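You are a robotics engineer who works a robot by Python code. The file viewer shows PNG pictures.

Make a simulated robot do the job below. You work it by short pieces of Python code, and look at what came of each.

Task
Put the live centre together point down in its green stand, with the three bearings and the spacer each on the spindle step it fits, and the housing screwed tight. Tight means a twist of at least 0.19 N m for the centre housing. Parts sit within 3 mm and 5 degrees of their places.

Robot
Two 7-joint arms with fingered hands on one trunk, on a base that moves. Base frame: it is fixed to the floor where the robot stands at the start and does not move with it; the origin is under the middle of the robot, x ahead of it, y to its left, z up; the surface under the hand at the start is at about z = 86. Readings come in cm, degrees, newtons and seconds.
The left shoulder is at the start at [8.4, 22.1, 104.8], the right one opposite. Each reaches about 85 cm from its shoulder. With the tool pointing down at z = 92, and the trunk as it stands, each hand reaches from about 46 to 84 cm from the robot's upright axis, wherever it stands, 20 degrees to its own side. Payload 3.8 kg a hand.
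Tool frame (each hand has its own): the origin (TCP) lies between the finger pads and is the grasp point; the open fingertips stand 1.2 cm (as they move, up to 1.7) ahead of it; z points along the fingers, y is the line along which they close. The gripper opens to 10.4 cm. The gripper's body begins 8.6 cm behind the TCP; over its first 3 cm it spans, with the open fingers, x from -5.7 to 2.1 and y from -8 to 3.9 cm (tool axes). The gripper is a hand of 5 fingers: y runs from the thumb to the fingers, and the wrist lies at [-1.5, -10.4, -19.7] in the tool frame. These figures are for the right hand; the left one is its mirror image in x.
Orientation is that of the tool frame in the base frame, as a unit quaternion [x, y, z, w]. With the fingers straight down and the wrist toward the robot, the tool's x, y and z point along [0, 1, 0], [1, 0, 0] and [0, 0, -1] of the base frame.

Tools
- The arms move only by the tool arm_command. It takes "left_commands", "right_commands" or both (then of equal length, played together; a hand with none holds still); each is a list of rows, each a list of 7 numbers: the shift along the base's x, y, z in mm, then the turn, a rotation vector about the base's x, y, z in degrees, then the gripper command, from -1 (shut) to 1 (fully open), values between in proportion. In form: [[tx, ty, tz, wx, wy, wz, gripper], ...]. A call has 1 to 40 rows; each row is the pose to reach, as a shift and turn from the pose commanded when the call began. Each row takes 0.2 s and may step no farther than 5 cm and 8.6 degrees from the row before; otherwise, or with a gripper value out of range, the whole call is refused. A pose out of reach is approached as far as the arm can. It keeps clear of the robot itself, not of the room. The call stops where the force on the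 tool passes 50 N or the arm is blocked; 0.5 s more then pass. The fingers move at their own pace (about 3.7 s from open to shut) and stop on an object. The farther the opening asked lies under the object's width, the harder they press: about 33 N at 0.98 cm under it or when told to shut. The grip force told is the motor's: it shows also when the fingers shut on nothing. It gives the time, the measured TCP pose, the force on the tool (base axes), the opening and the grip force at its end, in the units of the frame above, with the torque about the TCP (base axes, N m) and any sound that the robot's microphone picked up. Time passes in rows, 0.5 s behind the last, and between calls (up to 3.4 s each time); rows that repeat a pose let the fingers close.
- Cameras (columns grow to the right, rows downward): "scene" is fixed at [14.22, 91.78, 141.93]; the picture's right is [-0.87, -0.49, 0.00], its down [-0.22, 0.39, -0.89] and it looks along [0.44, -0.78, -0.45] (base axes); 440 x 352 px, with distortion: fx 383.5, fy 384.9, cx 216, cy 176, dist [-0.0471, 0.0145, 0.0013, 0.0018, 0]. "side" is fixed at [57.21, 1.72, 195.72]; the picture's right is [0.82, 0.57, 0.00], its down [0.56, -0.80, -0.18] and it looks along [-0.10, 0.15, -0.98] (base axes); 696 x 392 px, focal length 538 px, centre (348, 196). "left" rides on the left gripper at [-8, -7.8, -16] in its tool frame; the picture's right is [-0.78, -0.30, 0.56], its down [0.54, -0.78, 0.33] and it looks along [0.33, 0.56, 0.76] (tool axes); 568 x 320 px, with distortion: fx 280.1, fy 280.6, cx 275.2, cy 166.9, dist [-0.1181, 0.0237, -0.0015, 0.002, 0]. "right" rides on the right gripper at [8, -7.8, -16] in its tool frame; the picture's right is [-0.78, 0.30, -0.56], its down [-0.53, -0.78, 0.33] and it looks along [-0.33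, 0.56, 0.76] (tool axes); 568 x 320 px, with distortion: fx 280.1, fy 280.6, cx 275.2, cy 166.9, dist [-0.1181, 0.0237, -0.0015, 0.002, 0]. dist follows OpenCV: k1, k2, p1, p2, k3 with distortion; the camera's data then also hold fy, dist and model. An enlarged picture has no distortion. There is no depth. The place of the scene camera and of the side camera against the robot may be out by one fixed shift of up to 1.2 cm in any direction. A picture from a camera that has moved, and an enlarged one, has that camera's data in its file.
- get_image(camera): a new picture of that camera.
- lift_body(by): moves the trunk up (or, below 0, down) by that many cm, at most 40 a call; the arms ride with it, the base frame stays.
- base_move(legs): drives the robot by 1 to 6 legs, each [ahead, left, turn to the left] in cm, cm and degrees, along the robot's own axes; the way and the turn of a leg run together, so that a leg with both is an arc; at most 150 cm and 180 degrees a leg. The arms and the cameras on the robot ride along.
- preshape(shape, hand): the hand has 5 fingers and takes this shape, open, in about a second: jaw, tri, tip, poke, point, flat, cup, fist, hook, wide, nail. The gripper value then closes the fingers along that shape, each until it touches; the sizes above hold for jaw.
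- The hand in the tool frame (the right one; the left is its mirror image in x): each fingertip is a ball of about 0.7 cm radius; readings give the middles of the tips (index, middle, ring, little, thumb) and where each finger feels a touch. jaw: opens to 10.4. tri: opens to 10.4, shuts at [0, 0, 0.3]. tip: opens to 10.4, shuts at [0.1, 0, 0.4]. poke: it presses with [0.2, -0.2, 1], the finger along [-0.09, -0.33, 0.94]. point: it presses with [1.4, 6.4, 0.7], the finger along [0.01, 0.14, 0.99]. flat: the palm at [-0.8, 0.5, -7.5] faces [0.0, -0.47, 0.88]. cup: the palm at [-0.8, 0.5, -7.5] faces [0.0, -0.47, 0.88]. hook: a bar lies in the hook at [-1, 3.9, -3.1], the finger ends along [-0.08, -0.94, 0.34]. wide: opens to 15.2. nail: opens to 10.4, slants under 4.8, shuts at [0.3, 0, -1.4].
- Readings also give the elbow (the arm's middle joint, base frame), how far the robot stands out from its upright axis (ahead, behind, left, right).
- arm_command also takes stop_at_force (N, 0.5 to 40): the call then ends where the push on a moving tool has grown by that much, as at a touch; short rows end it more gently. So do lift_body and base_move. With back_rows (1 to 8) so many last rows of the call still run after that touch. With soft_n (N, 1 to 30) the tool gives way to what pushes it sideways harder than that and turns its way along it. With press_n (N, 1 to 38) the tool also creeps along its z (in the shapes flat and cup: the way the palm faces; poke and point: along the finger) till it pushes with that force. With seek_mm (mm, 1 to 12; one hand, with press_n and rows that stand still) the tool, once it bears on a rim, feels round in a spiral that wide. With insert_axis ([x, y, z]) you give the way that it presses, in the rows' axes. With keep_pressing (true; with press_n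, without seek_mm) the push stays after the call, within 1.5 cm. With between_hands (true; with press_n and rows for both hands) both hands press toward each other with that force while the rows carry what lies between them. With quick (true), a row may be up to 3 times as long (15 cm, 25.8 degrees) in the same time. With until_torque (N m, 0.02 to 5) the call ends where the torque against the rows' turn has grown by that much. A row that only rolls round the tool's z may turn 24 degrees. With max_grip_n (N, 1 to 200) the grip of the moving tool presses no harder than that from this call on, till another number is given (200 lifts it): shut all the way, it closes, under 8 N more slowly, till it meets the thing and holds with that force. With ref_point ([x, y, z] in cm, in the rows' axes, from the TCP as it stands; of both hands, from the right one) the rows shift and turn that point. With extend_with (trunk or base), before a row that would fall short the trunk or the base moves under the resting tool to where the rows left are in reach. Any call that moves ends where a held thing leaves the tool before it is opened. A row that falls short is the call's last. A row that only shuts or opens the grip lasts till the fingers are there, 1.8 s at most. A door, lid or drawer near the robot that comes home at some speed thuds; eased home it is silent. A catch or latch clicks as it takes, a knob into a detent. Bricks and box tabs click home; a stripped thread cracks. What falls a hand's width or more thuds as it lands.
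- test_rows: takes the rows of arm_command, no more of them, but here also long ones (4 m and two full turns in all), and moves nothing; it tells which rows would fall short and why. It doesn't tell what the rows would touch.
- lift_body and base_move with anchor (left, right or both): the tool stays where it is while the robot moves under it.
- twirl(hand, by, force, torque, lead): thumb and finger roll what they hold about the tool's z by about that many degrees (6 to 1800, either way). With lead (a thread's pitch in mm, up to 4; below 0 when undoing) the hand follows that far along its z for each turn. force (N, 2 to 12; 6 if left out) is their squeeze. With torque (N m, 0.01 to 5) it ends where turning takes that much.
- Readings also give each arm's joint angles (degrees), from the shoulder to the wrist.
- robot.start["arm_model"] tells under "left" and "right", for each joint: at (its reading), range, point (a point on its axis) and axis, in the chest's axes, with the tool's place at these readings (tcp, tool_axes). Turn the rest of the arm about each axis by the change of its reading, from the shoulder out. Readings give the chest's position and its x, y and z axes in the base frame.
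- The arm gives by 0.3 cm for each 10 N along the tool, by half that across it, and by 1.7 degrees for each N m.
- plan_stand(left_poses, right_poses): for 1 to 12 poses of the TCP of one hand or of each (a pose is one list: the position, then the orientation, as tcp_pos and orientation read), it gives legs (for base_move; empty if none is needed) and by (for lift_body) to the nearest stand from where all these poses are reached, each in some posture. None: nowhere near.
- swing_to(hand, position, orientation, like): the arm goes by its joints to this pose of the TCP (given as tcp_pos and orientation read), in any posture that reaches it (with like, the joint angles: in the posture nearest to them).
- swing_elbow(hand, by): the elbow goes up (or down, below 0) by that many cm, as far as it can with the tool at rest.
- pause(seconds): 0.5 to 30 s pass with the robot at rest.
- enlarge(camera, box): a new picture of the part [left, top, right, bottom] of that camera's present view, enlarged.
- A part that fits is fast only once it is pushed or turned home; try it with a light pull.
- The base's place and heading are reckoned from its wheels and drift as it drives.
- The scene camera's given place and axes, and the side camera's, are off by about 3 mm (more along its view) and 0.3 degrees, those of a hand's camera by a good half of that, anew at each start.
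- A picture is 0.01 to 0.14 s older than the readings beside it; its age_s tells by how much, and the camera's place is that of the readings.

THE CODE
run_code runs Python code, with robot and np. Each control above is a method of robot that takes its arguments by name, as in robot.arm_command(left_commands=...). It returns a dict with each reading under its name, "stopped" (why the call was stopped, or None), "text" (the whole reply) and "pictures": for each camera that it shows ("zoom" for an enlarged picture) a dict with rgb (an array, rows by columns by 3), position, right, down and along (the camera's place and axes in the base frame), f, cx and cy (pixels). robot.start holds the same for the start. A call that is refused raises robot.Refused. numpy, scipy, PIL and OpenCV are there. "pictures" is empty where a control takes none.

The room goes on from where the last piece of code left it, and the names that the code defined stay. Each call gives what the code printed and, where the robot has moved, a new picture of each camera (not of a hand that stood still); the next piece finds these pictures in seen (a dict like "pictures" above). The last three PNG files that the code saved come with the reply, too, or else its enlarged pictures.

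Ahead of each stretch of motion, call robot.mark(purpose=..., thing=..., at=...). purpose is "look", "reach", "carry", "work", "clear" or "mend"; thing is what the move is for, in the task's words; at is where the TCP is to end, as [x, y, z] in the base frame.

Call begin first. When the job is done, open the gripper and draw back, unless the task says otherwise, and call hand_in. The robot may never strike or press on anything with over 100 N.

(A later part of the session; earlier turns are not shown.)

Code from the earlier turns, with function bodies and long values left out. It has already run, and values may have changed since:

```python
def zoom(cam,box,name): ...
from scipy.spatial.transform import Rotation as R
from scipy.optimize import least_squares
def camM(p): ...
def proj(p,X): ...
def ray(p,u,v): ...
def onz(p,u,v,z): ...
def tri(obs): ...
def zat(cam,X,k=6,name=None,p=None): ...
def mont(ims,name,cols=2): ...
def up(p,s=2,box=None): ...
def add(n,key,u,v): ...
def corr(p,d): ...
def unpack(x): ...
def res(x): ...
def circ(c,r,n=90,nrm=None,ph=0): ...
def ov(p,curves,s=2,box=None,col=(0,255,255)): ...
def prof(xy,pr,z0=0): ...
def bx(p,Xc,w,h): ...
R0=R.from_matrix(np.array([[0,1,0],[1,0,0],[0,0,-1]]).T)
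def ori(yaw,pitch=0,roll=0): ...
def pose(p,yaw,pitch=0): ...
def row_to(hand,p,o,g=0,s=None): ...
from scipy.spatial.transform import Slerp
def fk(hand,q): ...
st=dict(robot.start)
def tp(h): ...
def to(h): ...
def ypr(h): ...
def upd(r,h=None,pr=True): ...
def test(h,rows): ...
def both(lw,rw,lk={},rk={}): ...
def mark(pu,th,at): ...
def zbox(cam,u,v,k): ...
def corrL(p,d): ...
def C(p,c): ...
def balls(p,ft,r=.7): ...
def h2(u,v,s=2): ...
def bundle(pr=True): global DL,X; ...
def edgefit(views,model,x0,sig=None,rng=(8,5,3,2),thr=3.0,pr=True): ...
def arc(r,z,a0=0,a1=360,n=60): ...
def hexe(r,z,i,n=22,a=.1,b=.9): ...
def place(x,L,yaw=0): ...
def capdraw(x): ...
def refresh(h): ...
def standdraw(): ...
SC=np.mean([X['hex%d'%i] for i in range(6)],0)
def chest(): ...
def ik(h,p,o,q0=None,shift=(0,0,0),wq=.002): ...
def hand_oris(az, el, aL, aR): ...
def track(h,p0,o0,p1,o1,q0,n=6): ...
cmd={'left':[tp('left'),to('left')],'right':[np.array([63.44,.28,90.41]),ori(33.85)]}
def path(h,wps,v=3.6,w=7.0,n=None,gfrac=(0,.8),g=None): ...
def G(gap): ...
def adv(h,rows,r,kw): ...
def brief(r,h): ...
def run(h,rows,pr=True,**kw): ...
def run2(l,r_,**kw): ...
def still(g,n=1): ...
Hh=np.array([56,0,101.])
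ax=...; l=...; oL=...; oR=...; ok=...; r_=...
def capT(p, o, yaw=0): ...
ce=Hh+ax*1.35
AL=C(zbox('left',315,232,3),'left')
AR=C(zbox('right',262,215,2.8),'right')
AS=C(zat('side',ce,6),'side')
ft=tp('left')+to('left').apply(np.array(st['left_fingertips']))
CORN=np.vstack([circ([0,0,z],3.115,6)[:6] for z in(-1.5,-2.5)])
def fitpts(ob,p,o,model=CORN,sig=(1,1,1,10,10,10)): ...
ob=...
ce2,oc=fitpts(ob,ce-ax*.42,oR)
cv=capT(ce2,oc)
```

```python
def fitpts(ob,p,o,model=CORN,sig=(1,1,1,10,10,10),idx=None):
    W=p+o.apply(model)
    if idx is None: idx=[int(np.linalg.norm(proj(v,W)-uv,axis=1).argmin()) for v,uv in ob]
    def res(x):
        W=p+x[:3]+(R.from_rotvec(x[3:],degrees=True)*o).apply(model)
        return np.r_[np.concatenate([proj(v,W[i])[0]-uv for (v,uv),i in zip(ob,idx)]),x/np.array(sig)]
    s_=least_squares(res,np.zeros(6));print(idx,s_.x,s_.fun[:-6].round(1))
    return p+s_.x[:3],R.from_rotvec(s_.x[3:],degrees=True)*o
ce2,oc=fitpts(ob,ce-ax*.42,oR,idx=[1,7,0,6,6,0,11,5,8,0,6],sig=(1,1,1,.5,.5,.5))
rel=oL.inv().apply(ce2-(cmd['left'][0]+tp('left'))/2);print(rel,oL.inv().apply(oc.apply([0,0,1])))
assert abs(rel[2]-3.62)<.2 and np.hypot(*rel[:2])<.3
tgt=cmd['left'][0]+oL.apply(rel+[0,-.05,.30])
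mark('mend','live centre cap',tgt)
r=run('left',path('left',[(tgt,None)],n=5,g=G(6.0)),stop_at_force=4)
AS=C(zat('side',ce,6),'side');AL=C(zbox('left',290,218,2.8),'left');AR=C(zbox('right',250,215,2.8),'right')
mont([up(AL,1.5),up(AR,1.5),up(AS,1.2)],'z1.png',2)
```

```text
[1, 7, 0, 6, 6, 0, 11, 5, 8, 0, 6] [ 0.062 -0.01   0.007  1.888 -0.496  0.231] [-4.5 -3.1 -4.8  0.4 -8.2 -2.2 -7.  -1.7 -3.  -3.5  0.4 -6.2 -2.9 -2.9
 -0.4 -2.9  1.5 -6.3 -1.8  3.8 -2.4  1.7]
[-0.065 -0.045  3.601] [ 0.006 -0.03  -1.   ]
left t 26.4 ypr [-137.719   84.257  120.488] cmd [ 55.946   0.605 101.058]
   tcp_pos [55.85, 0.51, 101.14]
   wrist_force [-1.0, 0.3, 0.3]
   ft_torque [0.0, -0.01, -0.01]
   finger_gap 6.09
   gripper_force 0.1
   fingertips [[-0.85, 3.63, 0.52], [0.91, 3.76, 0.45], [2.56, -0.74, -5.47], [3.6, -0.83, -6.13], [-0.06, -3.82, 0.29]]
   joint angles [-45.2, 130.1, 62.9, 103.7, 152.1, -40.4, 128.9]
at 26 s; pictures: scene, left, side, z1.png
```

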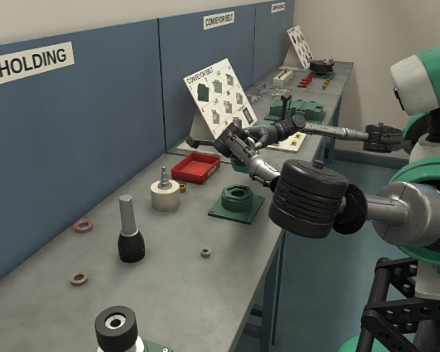

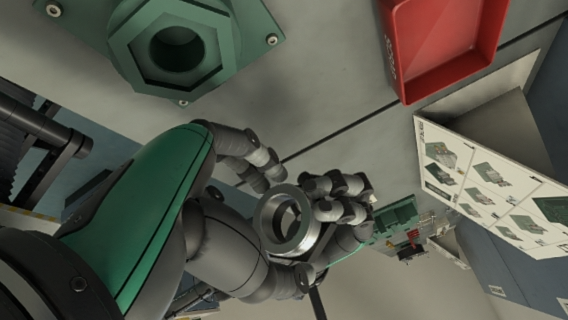

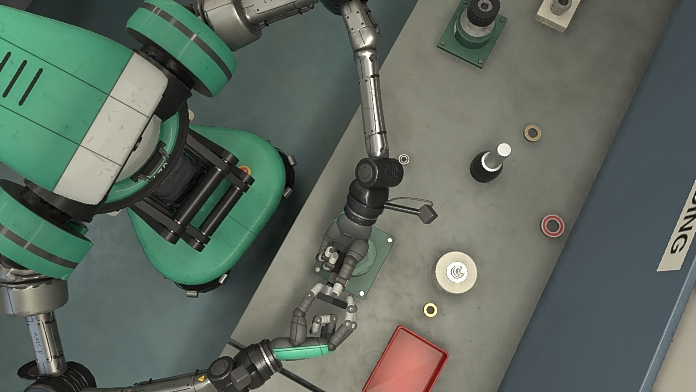

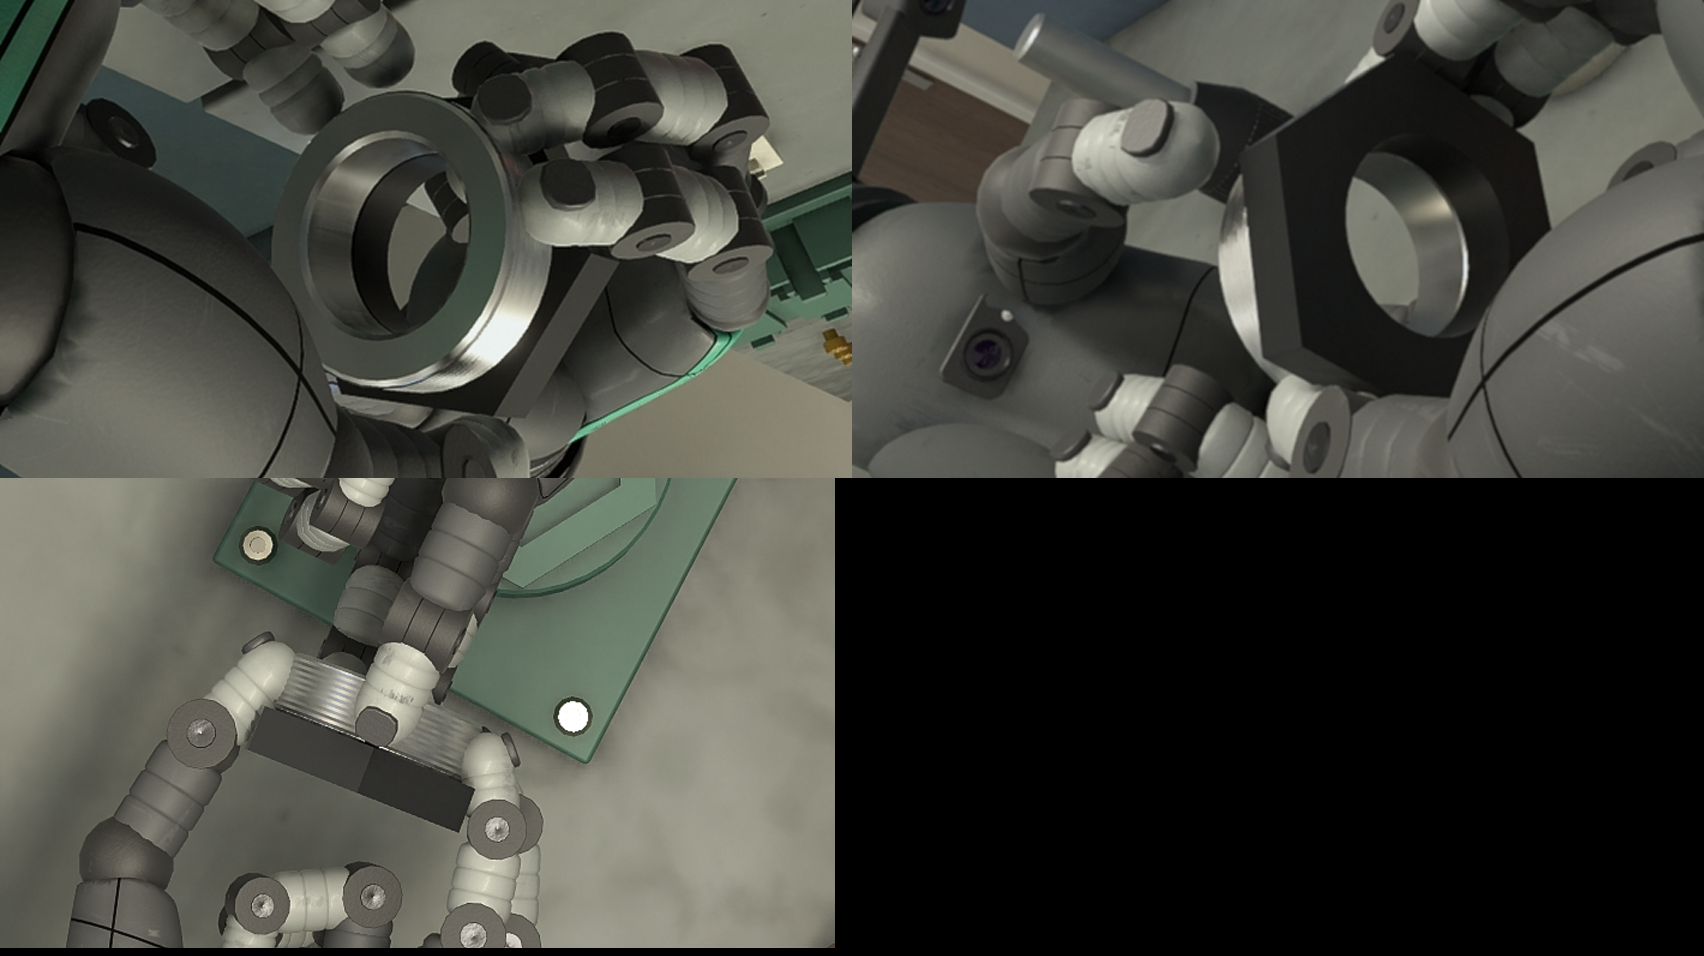

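```python
r=run('left',still(-1,3),max_grip_n=26);brief(r,'right')
AS=C(zat('side',ce,6),'side');AL=C(zbox('left',290,218,2.8),'left');AR=C(zbox('right',250,215,2.8),'right')
mont([up(AL,1.5),up(AR,1.5),up(AS,1.2)],'z1.png',2)
```

```text
left t 28.4 ypr [-139.071   84.06   119.055] cmd [ 55.946   0.605 101.058]
   tcp_pos [55.83, 0.52, 101.13]
   wrist_force [-2.2, -0.3, -0.5]
   mean force [-0.62, -0.13, 0.13]
   ft_torque [0.03, 0.08, -0.09]
   finger_gap 3.68
   gripper_force 25.8
   fingertips [[-1.04, 2.84, 0.45], [0.89, 2.89, 0.48], [2.48, -0.66, -6.4], [3.53, -0.67, -6.97], [0.02, -2.65, 0.35]]
   touch [[-0.86, 2.5, 0.42], [0.53, 2.68, 1.2], None, None, [0.0, -2.34, 0.26]]
   joint angles [-45.2, 130.2, 62.9, 103.6, 152.2, -40.7, 128.9]
right t 28.4 ypr [11.826  4.93  86.935] cmd [ 56.   0. 101.]
   tcp_pos [56.2, -0.17, 101.0]
   wrist_force [1.0, 0.4, -0.6]
   mean force [0.66, 0.26, -1.71]
   ft_torque [0.0, -0.08, 0.01]
   finger_gap 3.99
   gripper_force 25.2
   fingertips [[0.9, 2.78, 0.3], [-0.94, 2.69, 0.33], [-2.5, -0.48, -6.62], [-3.68, -0.45, -6.98], [-0.14, -2.73, 0.24]]
   touch [[0.9, 2.64, -0.01], [-0.69, 2.45, 0.2], None, None, [-0.11, -2.47, -0.29]]
   joint angles [68.3, 49.9, -51.1, 107.3, -66.5, 27.0, -129.5]
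at 28 s; pictures: scene, left, side, z1.png
```

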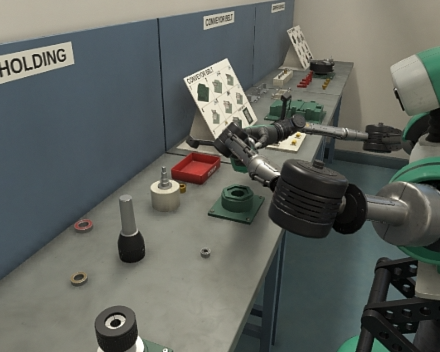

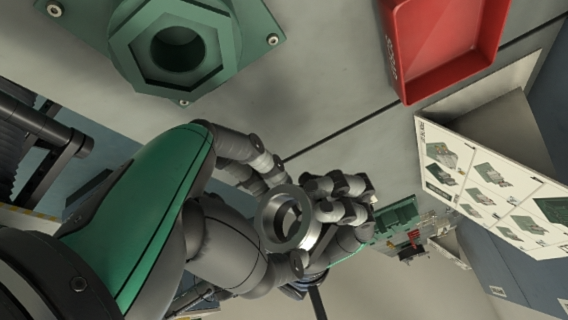

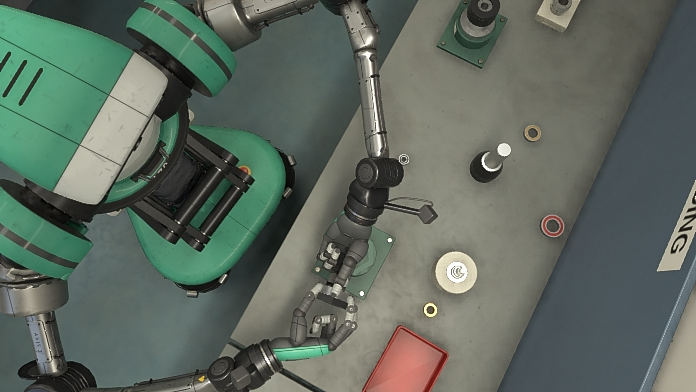

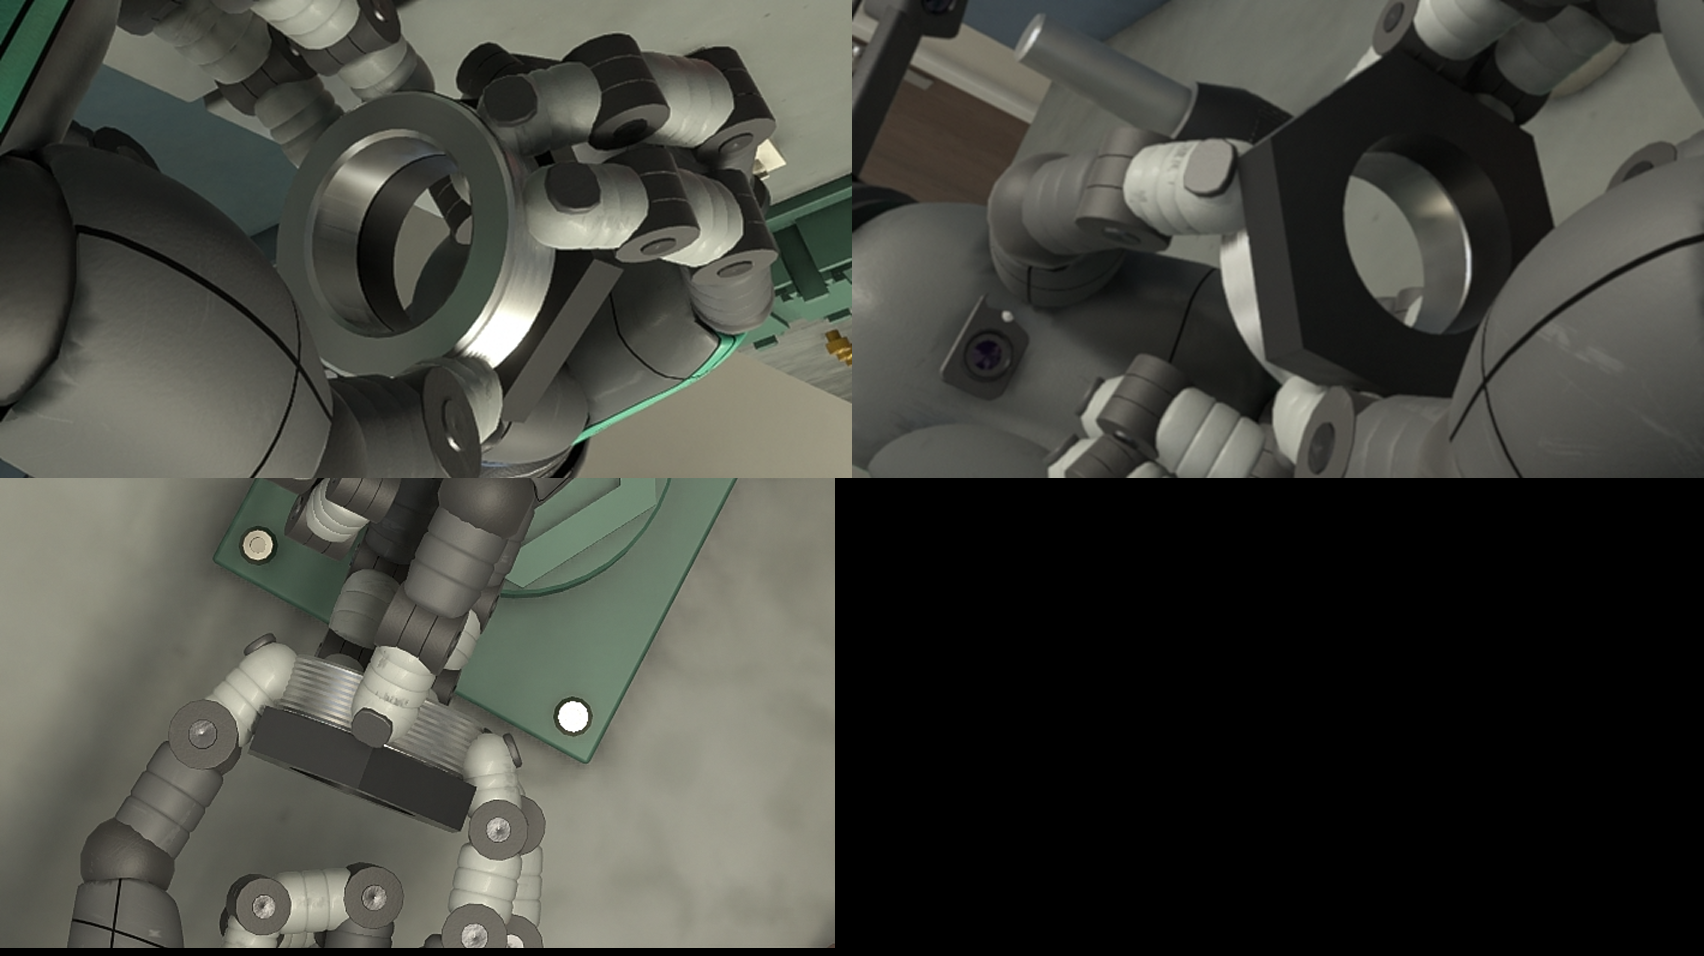

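```python
mark('mend','live centre cap',cmd['right'][0]-ax*5)
b0=zbox('left',290,218,2.8)
r=run('right',still(G(7.0),1));brief(r,'left')
b1=zbox('left',290,218,2.8)
if r['left_gripper_force']>15:
    r=run('right',path('right',[(cmd['right'][0]-ax*5,None)],n=5),pr=False);brief(r,'left')
b2=zbox('left',290,218,2.8)
def dif(a,b): return np.abs(a['rgb'].astype(int)-b['rgb']).clip(0,60).astype(np.uint8)*4
mont([b0,b1,b2,dif(b1,b2),zat('side',ce,6),zbox('right',240,215,2.8)],'z1.png')
```

```text
right t 30.1 ypr [11.712  5.144 87.067] cmd [ 56.   0. 101.]
   tcp_pos [56.17, -0.17, 101.01]
   wrist_force [-0.8, 0.2, 0.8]
   mean force [0.72, 0.27, -0.37]
   ft_torque [-0.01, -0.02, 0.01]
   finger_gap 6.97
   gripper_force 0.1
   fingertips [[0.96, 4.26, 0.39], [-0.9, 4.35, 0.4], [-2.49, -0.68, -5.59], [-3.56, -0.85, -6.17], [-0.02, -4.21, 0.3]]
   joint angles [68.3, 50.0, -51.2, 107.4, -66.6, 26.9, -129.2]
left t 30.1 ypr [-138.577   84.126  119.469] cmd [ 55.946   0.605 101.058]
   tcp_pos [55.85, 0.47, 101.12]
   wrist_force [0.1, -0.2, -0.2]
   mean force [-0.44, 0.07, 0.13]
   ft_torque [0.04, 0.04, 0.02]
   finger_gap 3.87
   gripper_force 18.2
   fingertips [[-0.97, 2.84, 0.36], [1.04, 2.88, 0.57], [2.54, -0.43, -6.52], [3.62, -0.58, -7.05], [-0.1, -2.78, 0.29]]
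   touch [[-0.76, 2.55, 0.62], [0.48, 2.7, 1.14], None, None, [-0.02, -2.3, 0.35]]
   joint angles [-45.2, 130.2, 62.9, 103.7, 152.1, -40.4, 129.0]
left t 31.7 ypr [-138.577   84.126  119.469] cmd [ 55.946   0.605 101.058]
   tcp_pos [55.85, 0.48, 101.12]
   wrist_force [-0.1, -0.3, 0.1]
   ft_torque [0.03, 0.04, 0.01]
   finger_gap 3.87
   gripper_force 17.4
   fingertips [[-0.97, 2.84, 0.36], [1.04, 2.88, 0.57], [2.54, -0.43, -6.52], [3.62, -0.58, -7.05], [0.01, -2.8, 0.31]]
   touch [[-0.8, 2.62, 0.55], [0.59, 2.62, 1.16], None, None, [-0.05, -2.34, 0.34]]
   joint angles [-45.2, 130.2, 62.9, 103.7, 152.1, -40.4, 129.0]
at 32 s; pictures: scene, right, side, z1.png
```

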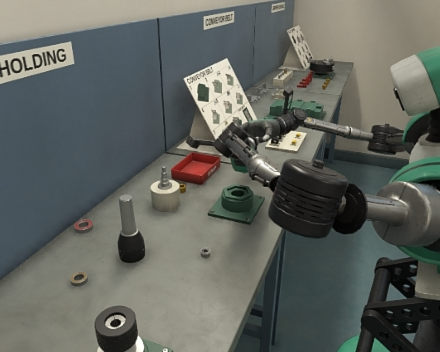

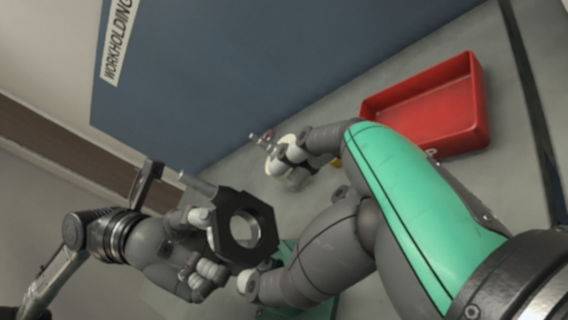

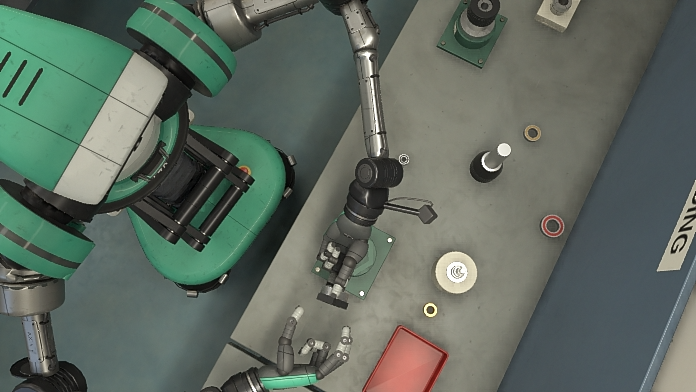

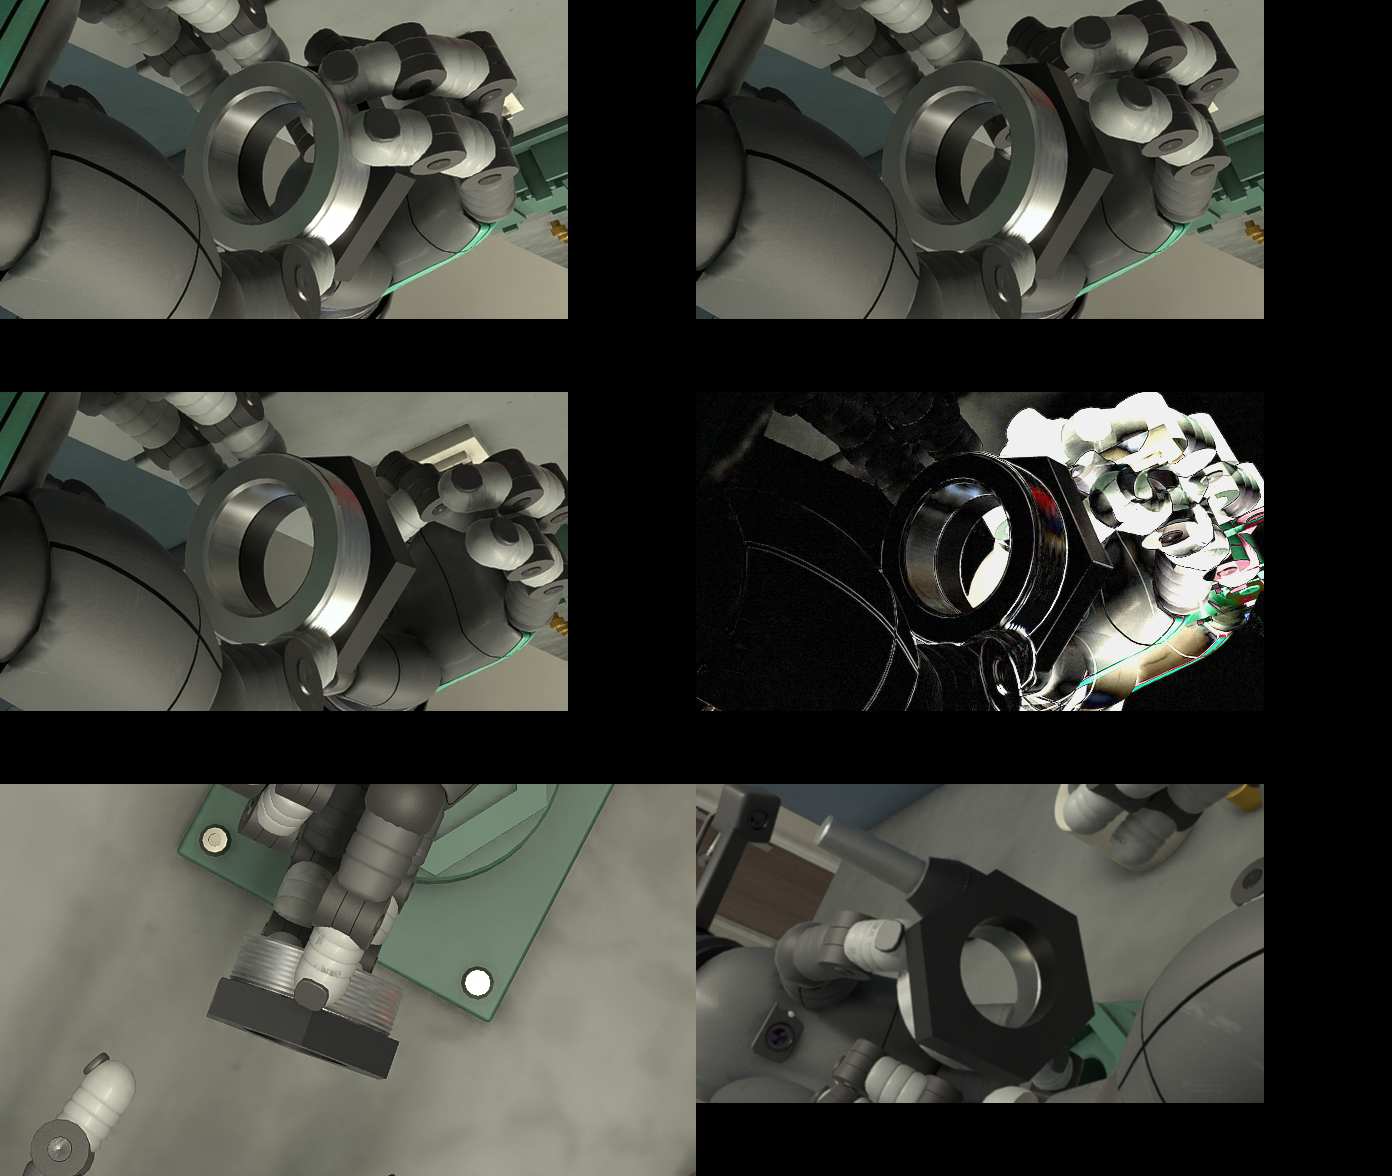

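```python
refresh('left')
AL=C(zbox('left',293,220,3),'left');AR=C(zbox('right',243,230,3.2),'right');AS=C(zat('side',ce,6),'side')
def caplines(p,o,cam,r1=2.37,r2=1.74):
    """visible model edges of the cap for a camera"""
    c=o.inv().apply(cam['position']-p);out=[]
    for i in range(6):
        n=np.array([np.cos((i+.5)*np.pi/3),np.sin((i+.5)*np.pi/3),0]);vis=c@n>2.7
        if c[2]>0:
            if vis: out+=[hexe(3.115,-1.5,i),hexe(3.115,-2.5,i)]
        else:
            out+=[hexe(3.115,-2.5,i)]+([hexe(3.115,-1.5,i)] if vis else [])
    return out
mont([up(AL,2.5),up(AR,2.5)],'z1.png',1);mont([up(AS,4,[180,120,430,320])],'z2.png',1)
```

```text
left now [ 55.882   0.705 100.942] [-138.421   84.15   119.645] moved [ 0.032  0.225 -0.178]
at 32 s; pictures: z1.png, z2.png
```

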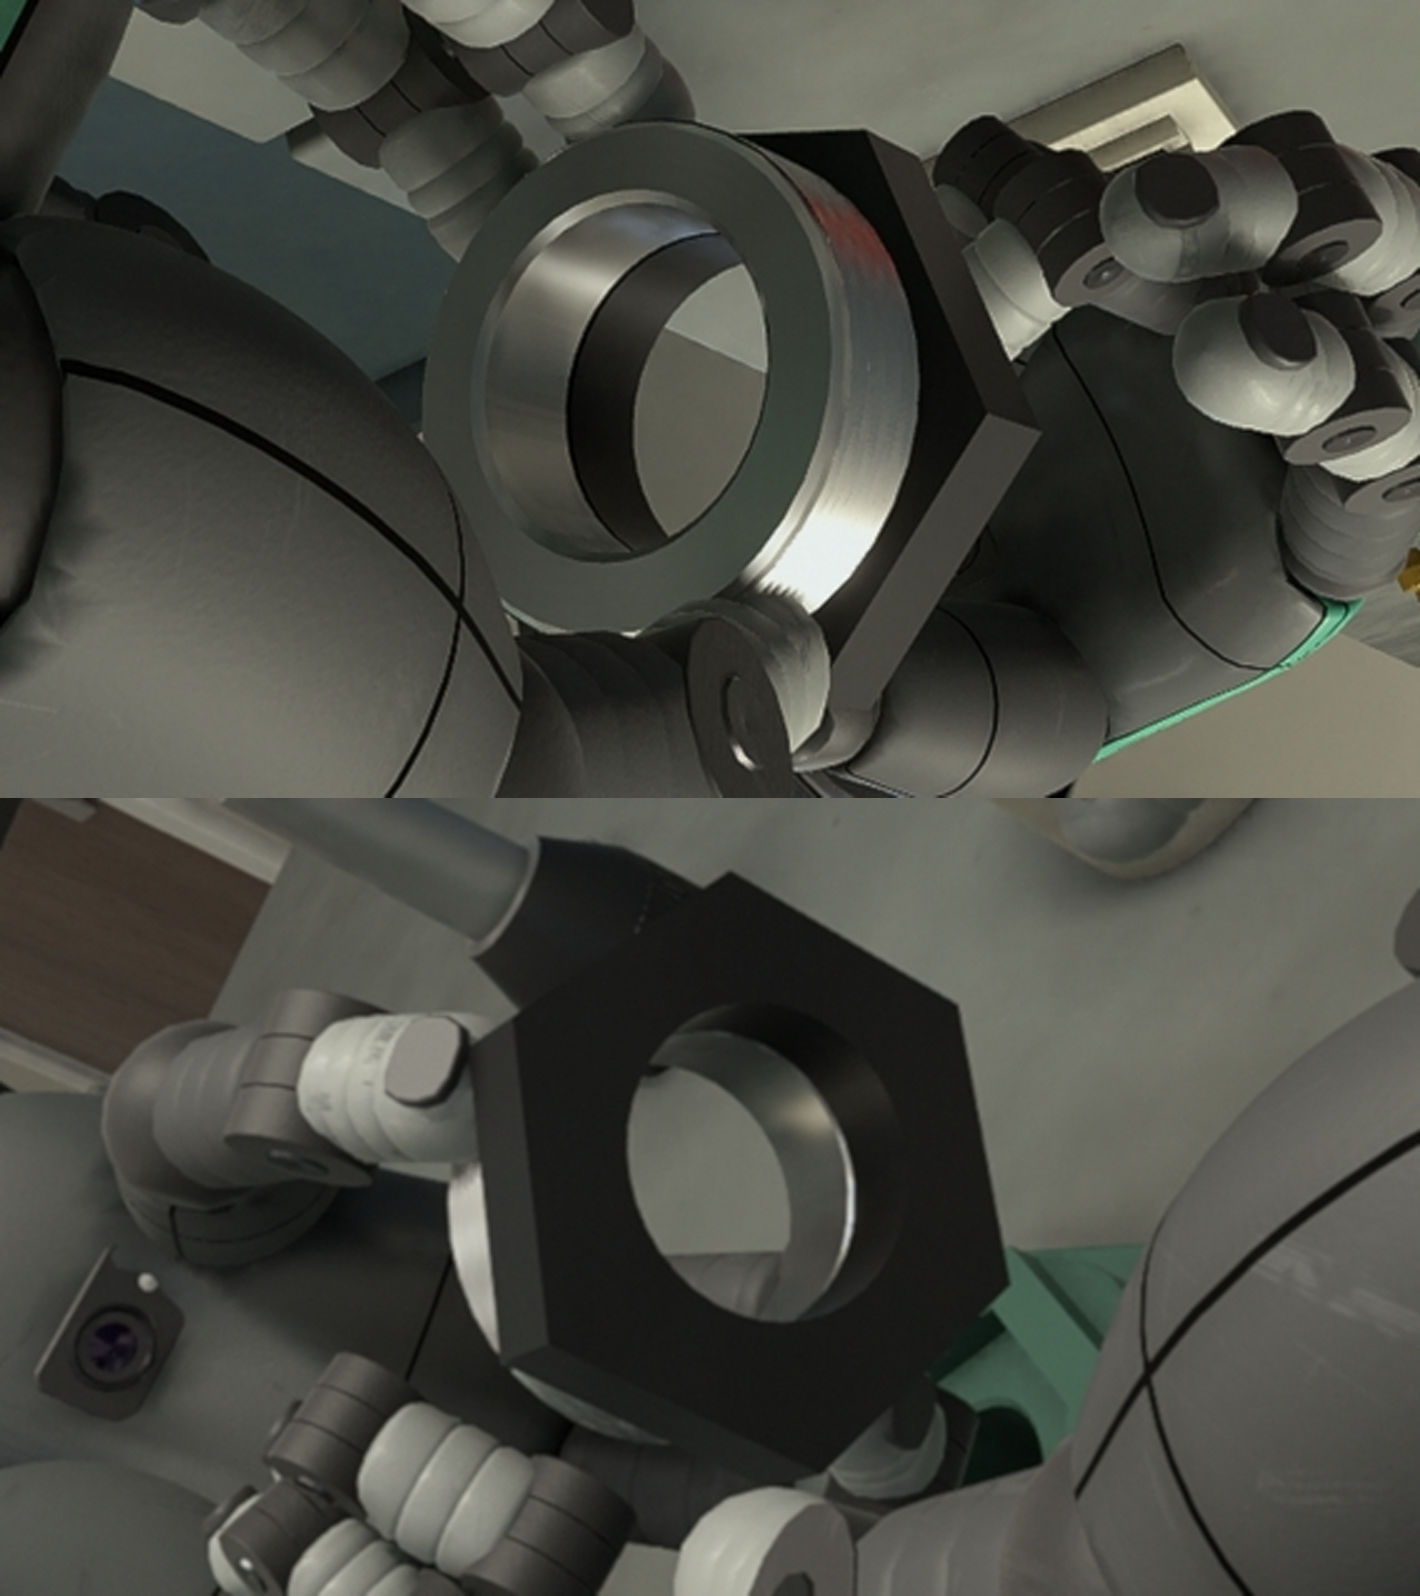

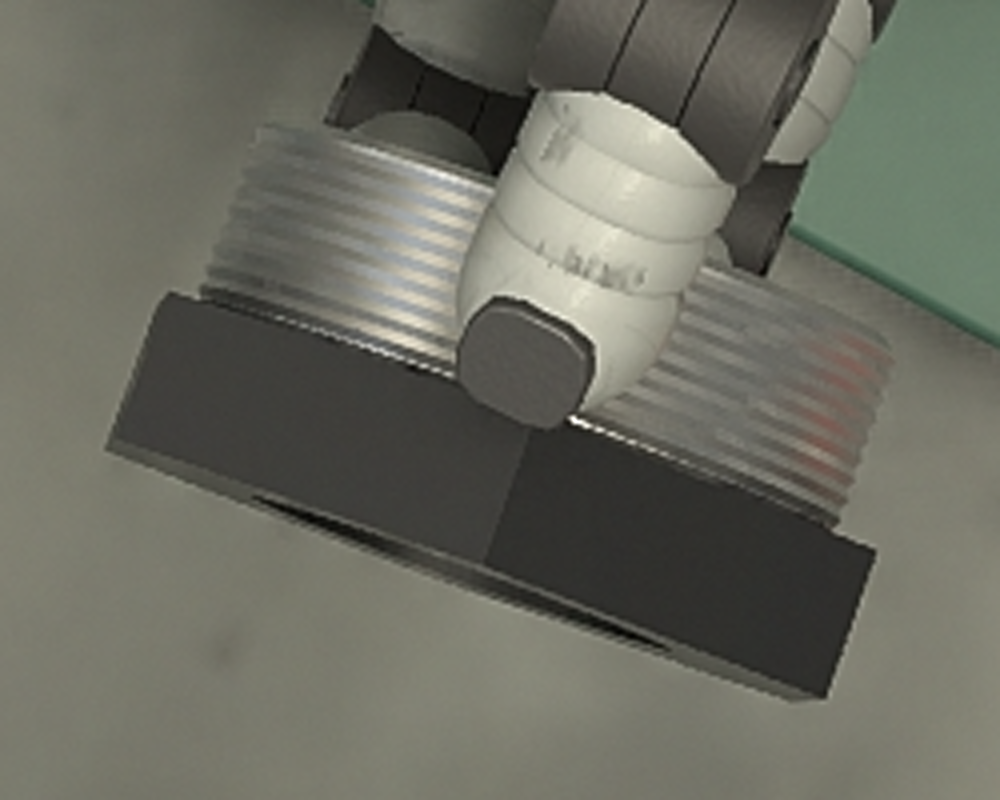

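```python
oL_=[(1,988,412),(7,1040,432),(2,866,129),(8,922,164),(6,876,704)]
oR_=[(6,514,1018),(0,470,1042),(11,549,1343),(5,501,1361),(7,730,870),(8,958,1005),(9,1010,1283),(10,816,1474)]
oS_=[(6,485,561),(11,108,441),(5,167,292),(7,826,695),(1,878,550)]
ob=[(0,AL,i,h2(u,v,2.5)) for i,u,v in oL_]+[(1,AR,i,h2(u,v-798,2.5)) for i,u,v in oR_]+[(2,AS,i,np.array(h2(u,v,4))+[180,120]) for i,u,v in oS_]
def res(x):
    M=np.vstack([circ([0,0,z],3.115,6)[:6] for z in(-2.5+x[6],-2.5)])
    W=ce2+x[:3]+(R.from_rotvec(x[3:6],degrees=True)*oR).apply(M);off=[np.zeros(3),x[7:10],x[10:13]]
    return np.r_[np.concatenate([proj(v,W[i]+off[k])[0]-uv for k,v,i,uv in ob])/.6,x[7:]/.15]
s_=least_squares(res,np.r_[np.zeros(6),1.2,np.zeros(6)]);print(s_.x,s_.fun.round(1))
ce3=ce2+s_.x[:3];oc=R.from_rotvec(s_.x[3:6],degrees=True)*oR
inp=to('left').inv().apply(ce3-tp('left'));ino=to('left').inv()*oc;print('in hand',inp,ino.apply([0,0,1]),ino.apply([1,0,0]))
CORN=np.vstack([circ([0,0,z],3.115,6)[:6] for z in(-1.3,-2.5)])
def capT(p,o,yaw=0): return [p+(o*R.from_euler('z',yaw,degrees=True)).apply(L) for L in [circ([0,0,0],2.37),circ([0,0,0],1.74),circ([0,0,-1.3],3.115,6),circ([0,0,-2.5],3.115,6)]]
for k in range(6):
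    oh=R.from_euler('z',7.1+60*k,degrees=True)*ino.inv();print(k,(oh*R0.inv()).as_euler('ZYX',degrees=True),np.degrees((oh*cmd['left'][1].inv()).magnitude()))
mont([ov(AL,capT(ce3,oc),2)],'z1.png',1)
```

```text
[ 0.034 -0.278 -0.049 -0.134 -0.813  3.856  1.094 -0.07   0.347 -0.226
 -0.135  0.211  0.077] [ 0.6 -0.1  1.3 -1.1  0.7  2.3 -1.1 -2.7 -1.8  1.3 -0.9 -1.8 -0.8  2.3
 -0.7 -1.3 -0.4 -0.5  0.2  0.  -0.   0.1 -0.2  1.5  2.9 -0.2 -0.9  1.2
  2.2 -1.1 -0.4 -0.2 -0.2  0.7 -0.7 -0.4 -0.5  2.3 -1.5 -0.9  1.4  0.5]
in hand [-0.006  0.037  0.085] [ 0.064  0.013 -0.998] [ 0.019 -1.    -0.012]
0 [-171.875   -0.772    3.692] 115.20012610418054
1 [-111.875   -0.772    3.692] 151.01938684718533
2 [-51.875  -0.772   3.692] 168.24076394574396
3 [ 8.125 -0.772  3.692] 129.3635764577709
4 [68.125 -0.772  3.692] 100.67493479324676
5 [128.125  -0.772   3.692] 94.64649646092104
at 32 s; pictures: z1.png
```

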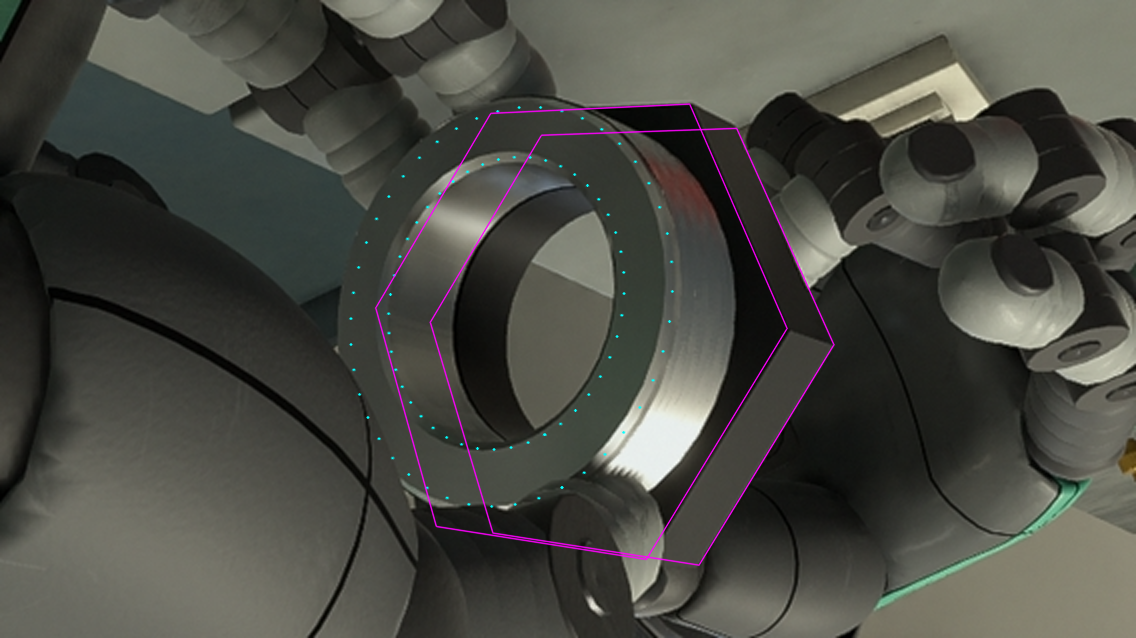

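```python
oh=R.from_euler('z',7.1+180,degrees=True)*ino.inv()
inb=inp+ino.apply([0,0,-2.5])-.2*np.array([8,7.8,18.5])/21.6
tgt=np.r_[SC[:2],91.6]-oh.apply(inb);print(tgt)
mL=Slerp([0,1],R.concatenate([cmd['left'][1],oh]))
parkR=np.array([52,-22,103.])
l,r_=both([((55,5,99.3),mL(.6)),(tgt+[0,-.3,1.5],mL(.95)),(tgt,oh)],[(parkR,ori(15))],lk=dict(w=6.5),rk=dict(g=G(4.0),gfrac=(.3,.9)))
t=robot.test_rows(left_commands=l,right_commands=r_)['text'];print(len(l),t[:300])
if t.startswith('every'):
    mark('carry','live centre cap',tgt-[0,0,1.1])
    r=run2(l,r_)
    b3=zbox('left',290,218,2.8);mont([b2,b3,dif(b2,b3),zat('scene',SC+[0,0,1.5],6)],'z1.png')
```

```text
[54.348  8.685 94.02 ]
22 every row is in reach
left fingertips at the last pose, as now bent (base frame): [[57.3, 8.1, 93.7], [57.0, 10.0, 93.7], [53.5, 10.6, 100.8], [53.1, 11.7, 101.3], [51.5, 8.2, 93.7]]
right fingertips at the last pose, as now bent (base frame): [[55.9, -20.1, 102.5], [56.4, -21.8, 102.5], [52.0, -24.
left t 36.6 ypr [ 8.244 -0.926  3.833] cmd [54.348  8.685 94.02 ]
   tcp_pos [54.17, 8.58, 94.03]
   wrist_force [-0.5, 0.3, 1.4]
   ft_torque [0.02, -0.02, 0.0]
   finger_gap 3.91
   gripper_force 18.1
   fingertips [[-0.75, 2.79, 0.43], [0.73, 2.64, 0.31], [2.54, -0.43, -6.52], [3.62, -0.58, -7.05], [0.07, -2.87, 0.24]]
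   touch [[-0.67, 2.32, 0.39], [0.54, 2.19, 0.34], None, None, [0.0, -2.46, 0.35]]
   joint angles [-40.7, 144.3, 68.6, 113.2, 76.6, -77.8, 84.7]
right t 36.6 ypr [14.863  0.182 -0.14 ] cmd [ 52. -22. 103.]
   tcp_pos [51.97, -21.94, 102.92]
   wrist_force [1.0, -0.1, 0.5]
   ft_torque [-0.03, -0.02, -0.02]
   finger_gap 4.03
   gripper_force 0.0
   fingertips [[0.75, 2.72, 0.4], [-0.89, 2.72, 0.43], [-2.44, -0.74, -5.51], [-3.71, -0.76, -6.3], [0.04, -2.84, 0.29]]
   joint angles [102.0, 63.8, -54.6, 114.7, -98.8, 89.8, -146.9]
at 37 s; pictures: scene, right, left, side, z1.png
```

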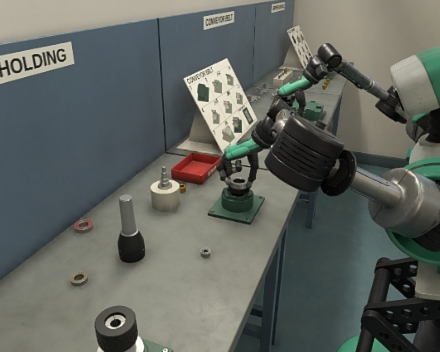

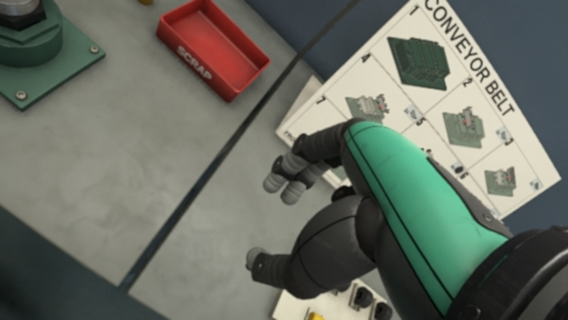

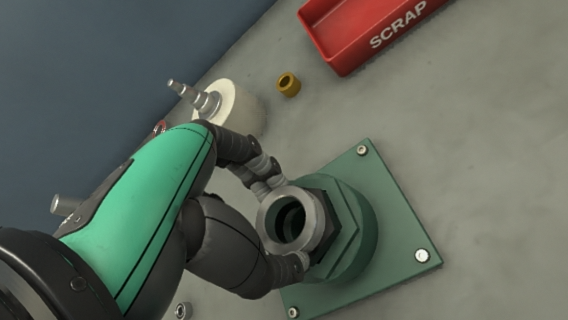

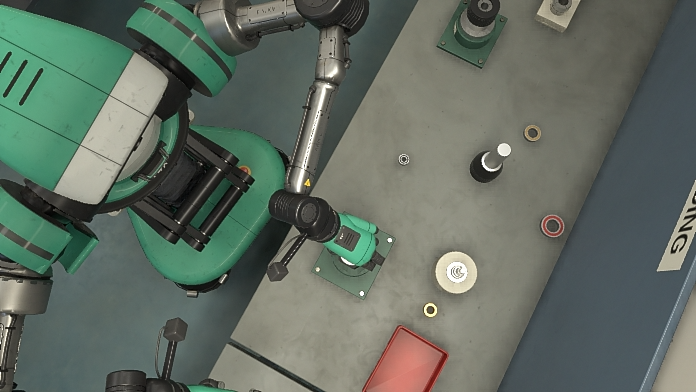

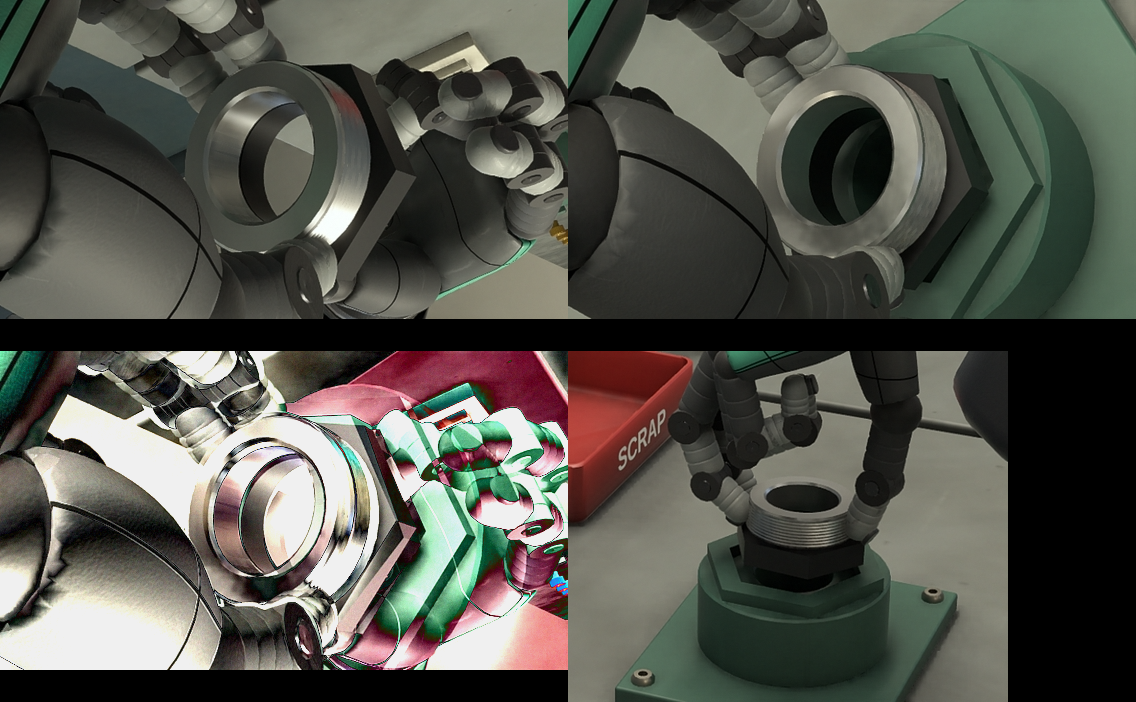

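```python
refresh('left')
ALr=zbox('left',315,225,2.6);ARr=zbox('right',40,25,6);ASr=zat('scene',SC+[0,0,1.5],6)
def br(p,g=.6): q=dict(p);q['rgb']=(255*(p['rgb']/255.)**g).astype(np.uint8);return q
mont([up(br(ALr),2.5)],'z1.png',1);mont([up(br(ASr),6,[120,110,330,280])],'z2.png',1);mont([up(br(ARr),2)],'z3.png',1)
```

```text
left now [54.403  8.702 93.979] [ 8.147 -0.832  3.794] moved [ 0.233  0.122 -0.051]
at 37 s; pictures: z1.png, z2.png, z3.png
```

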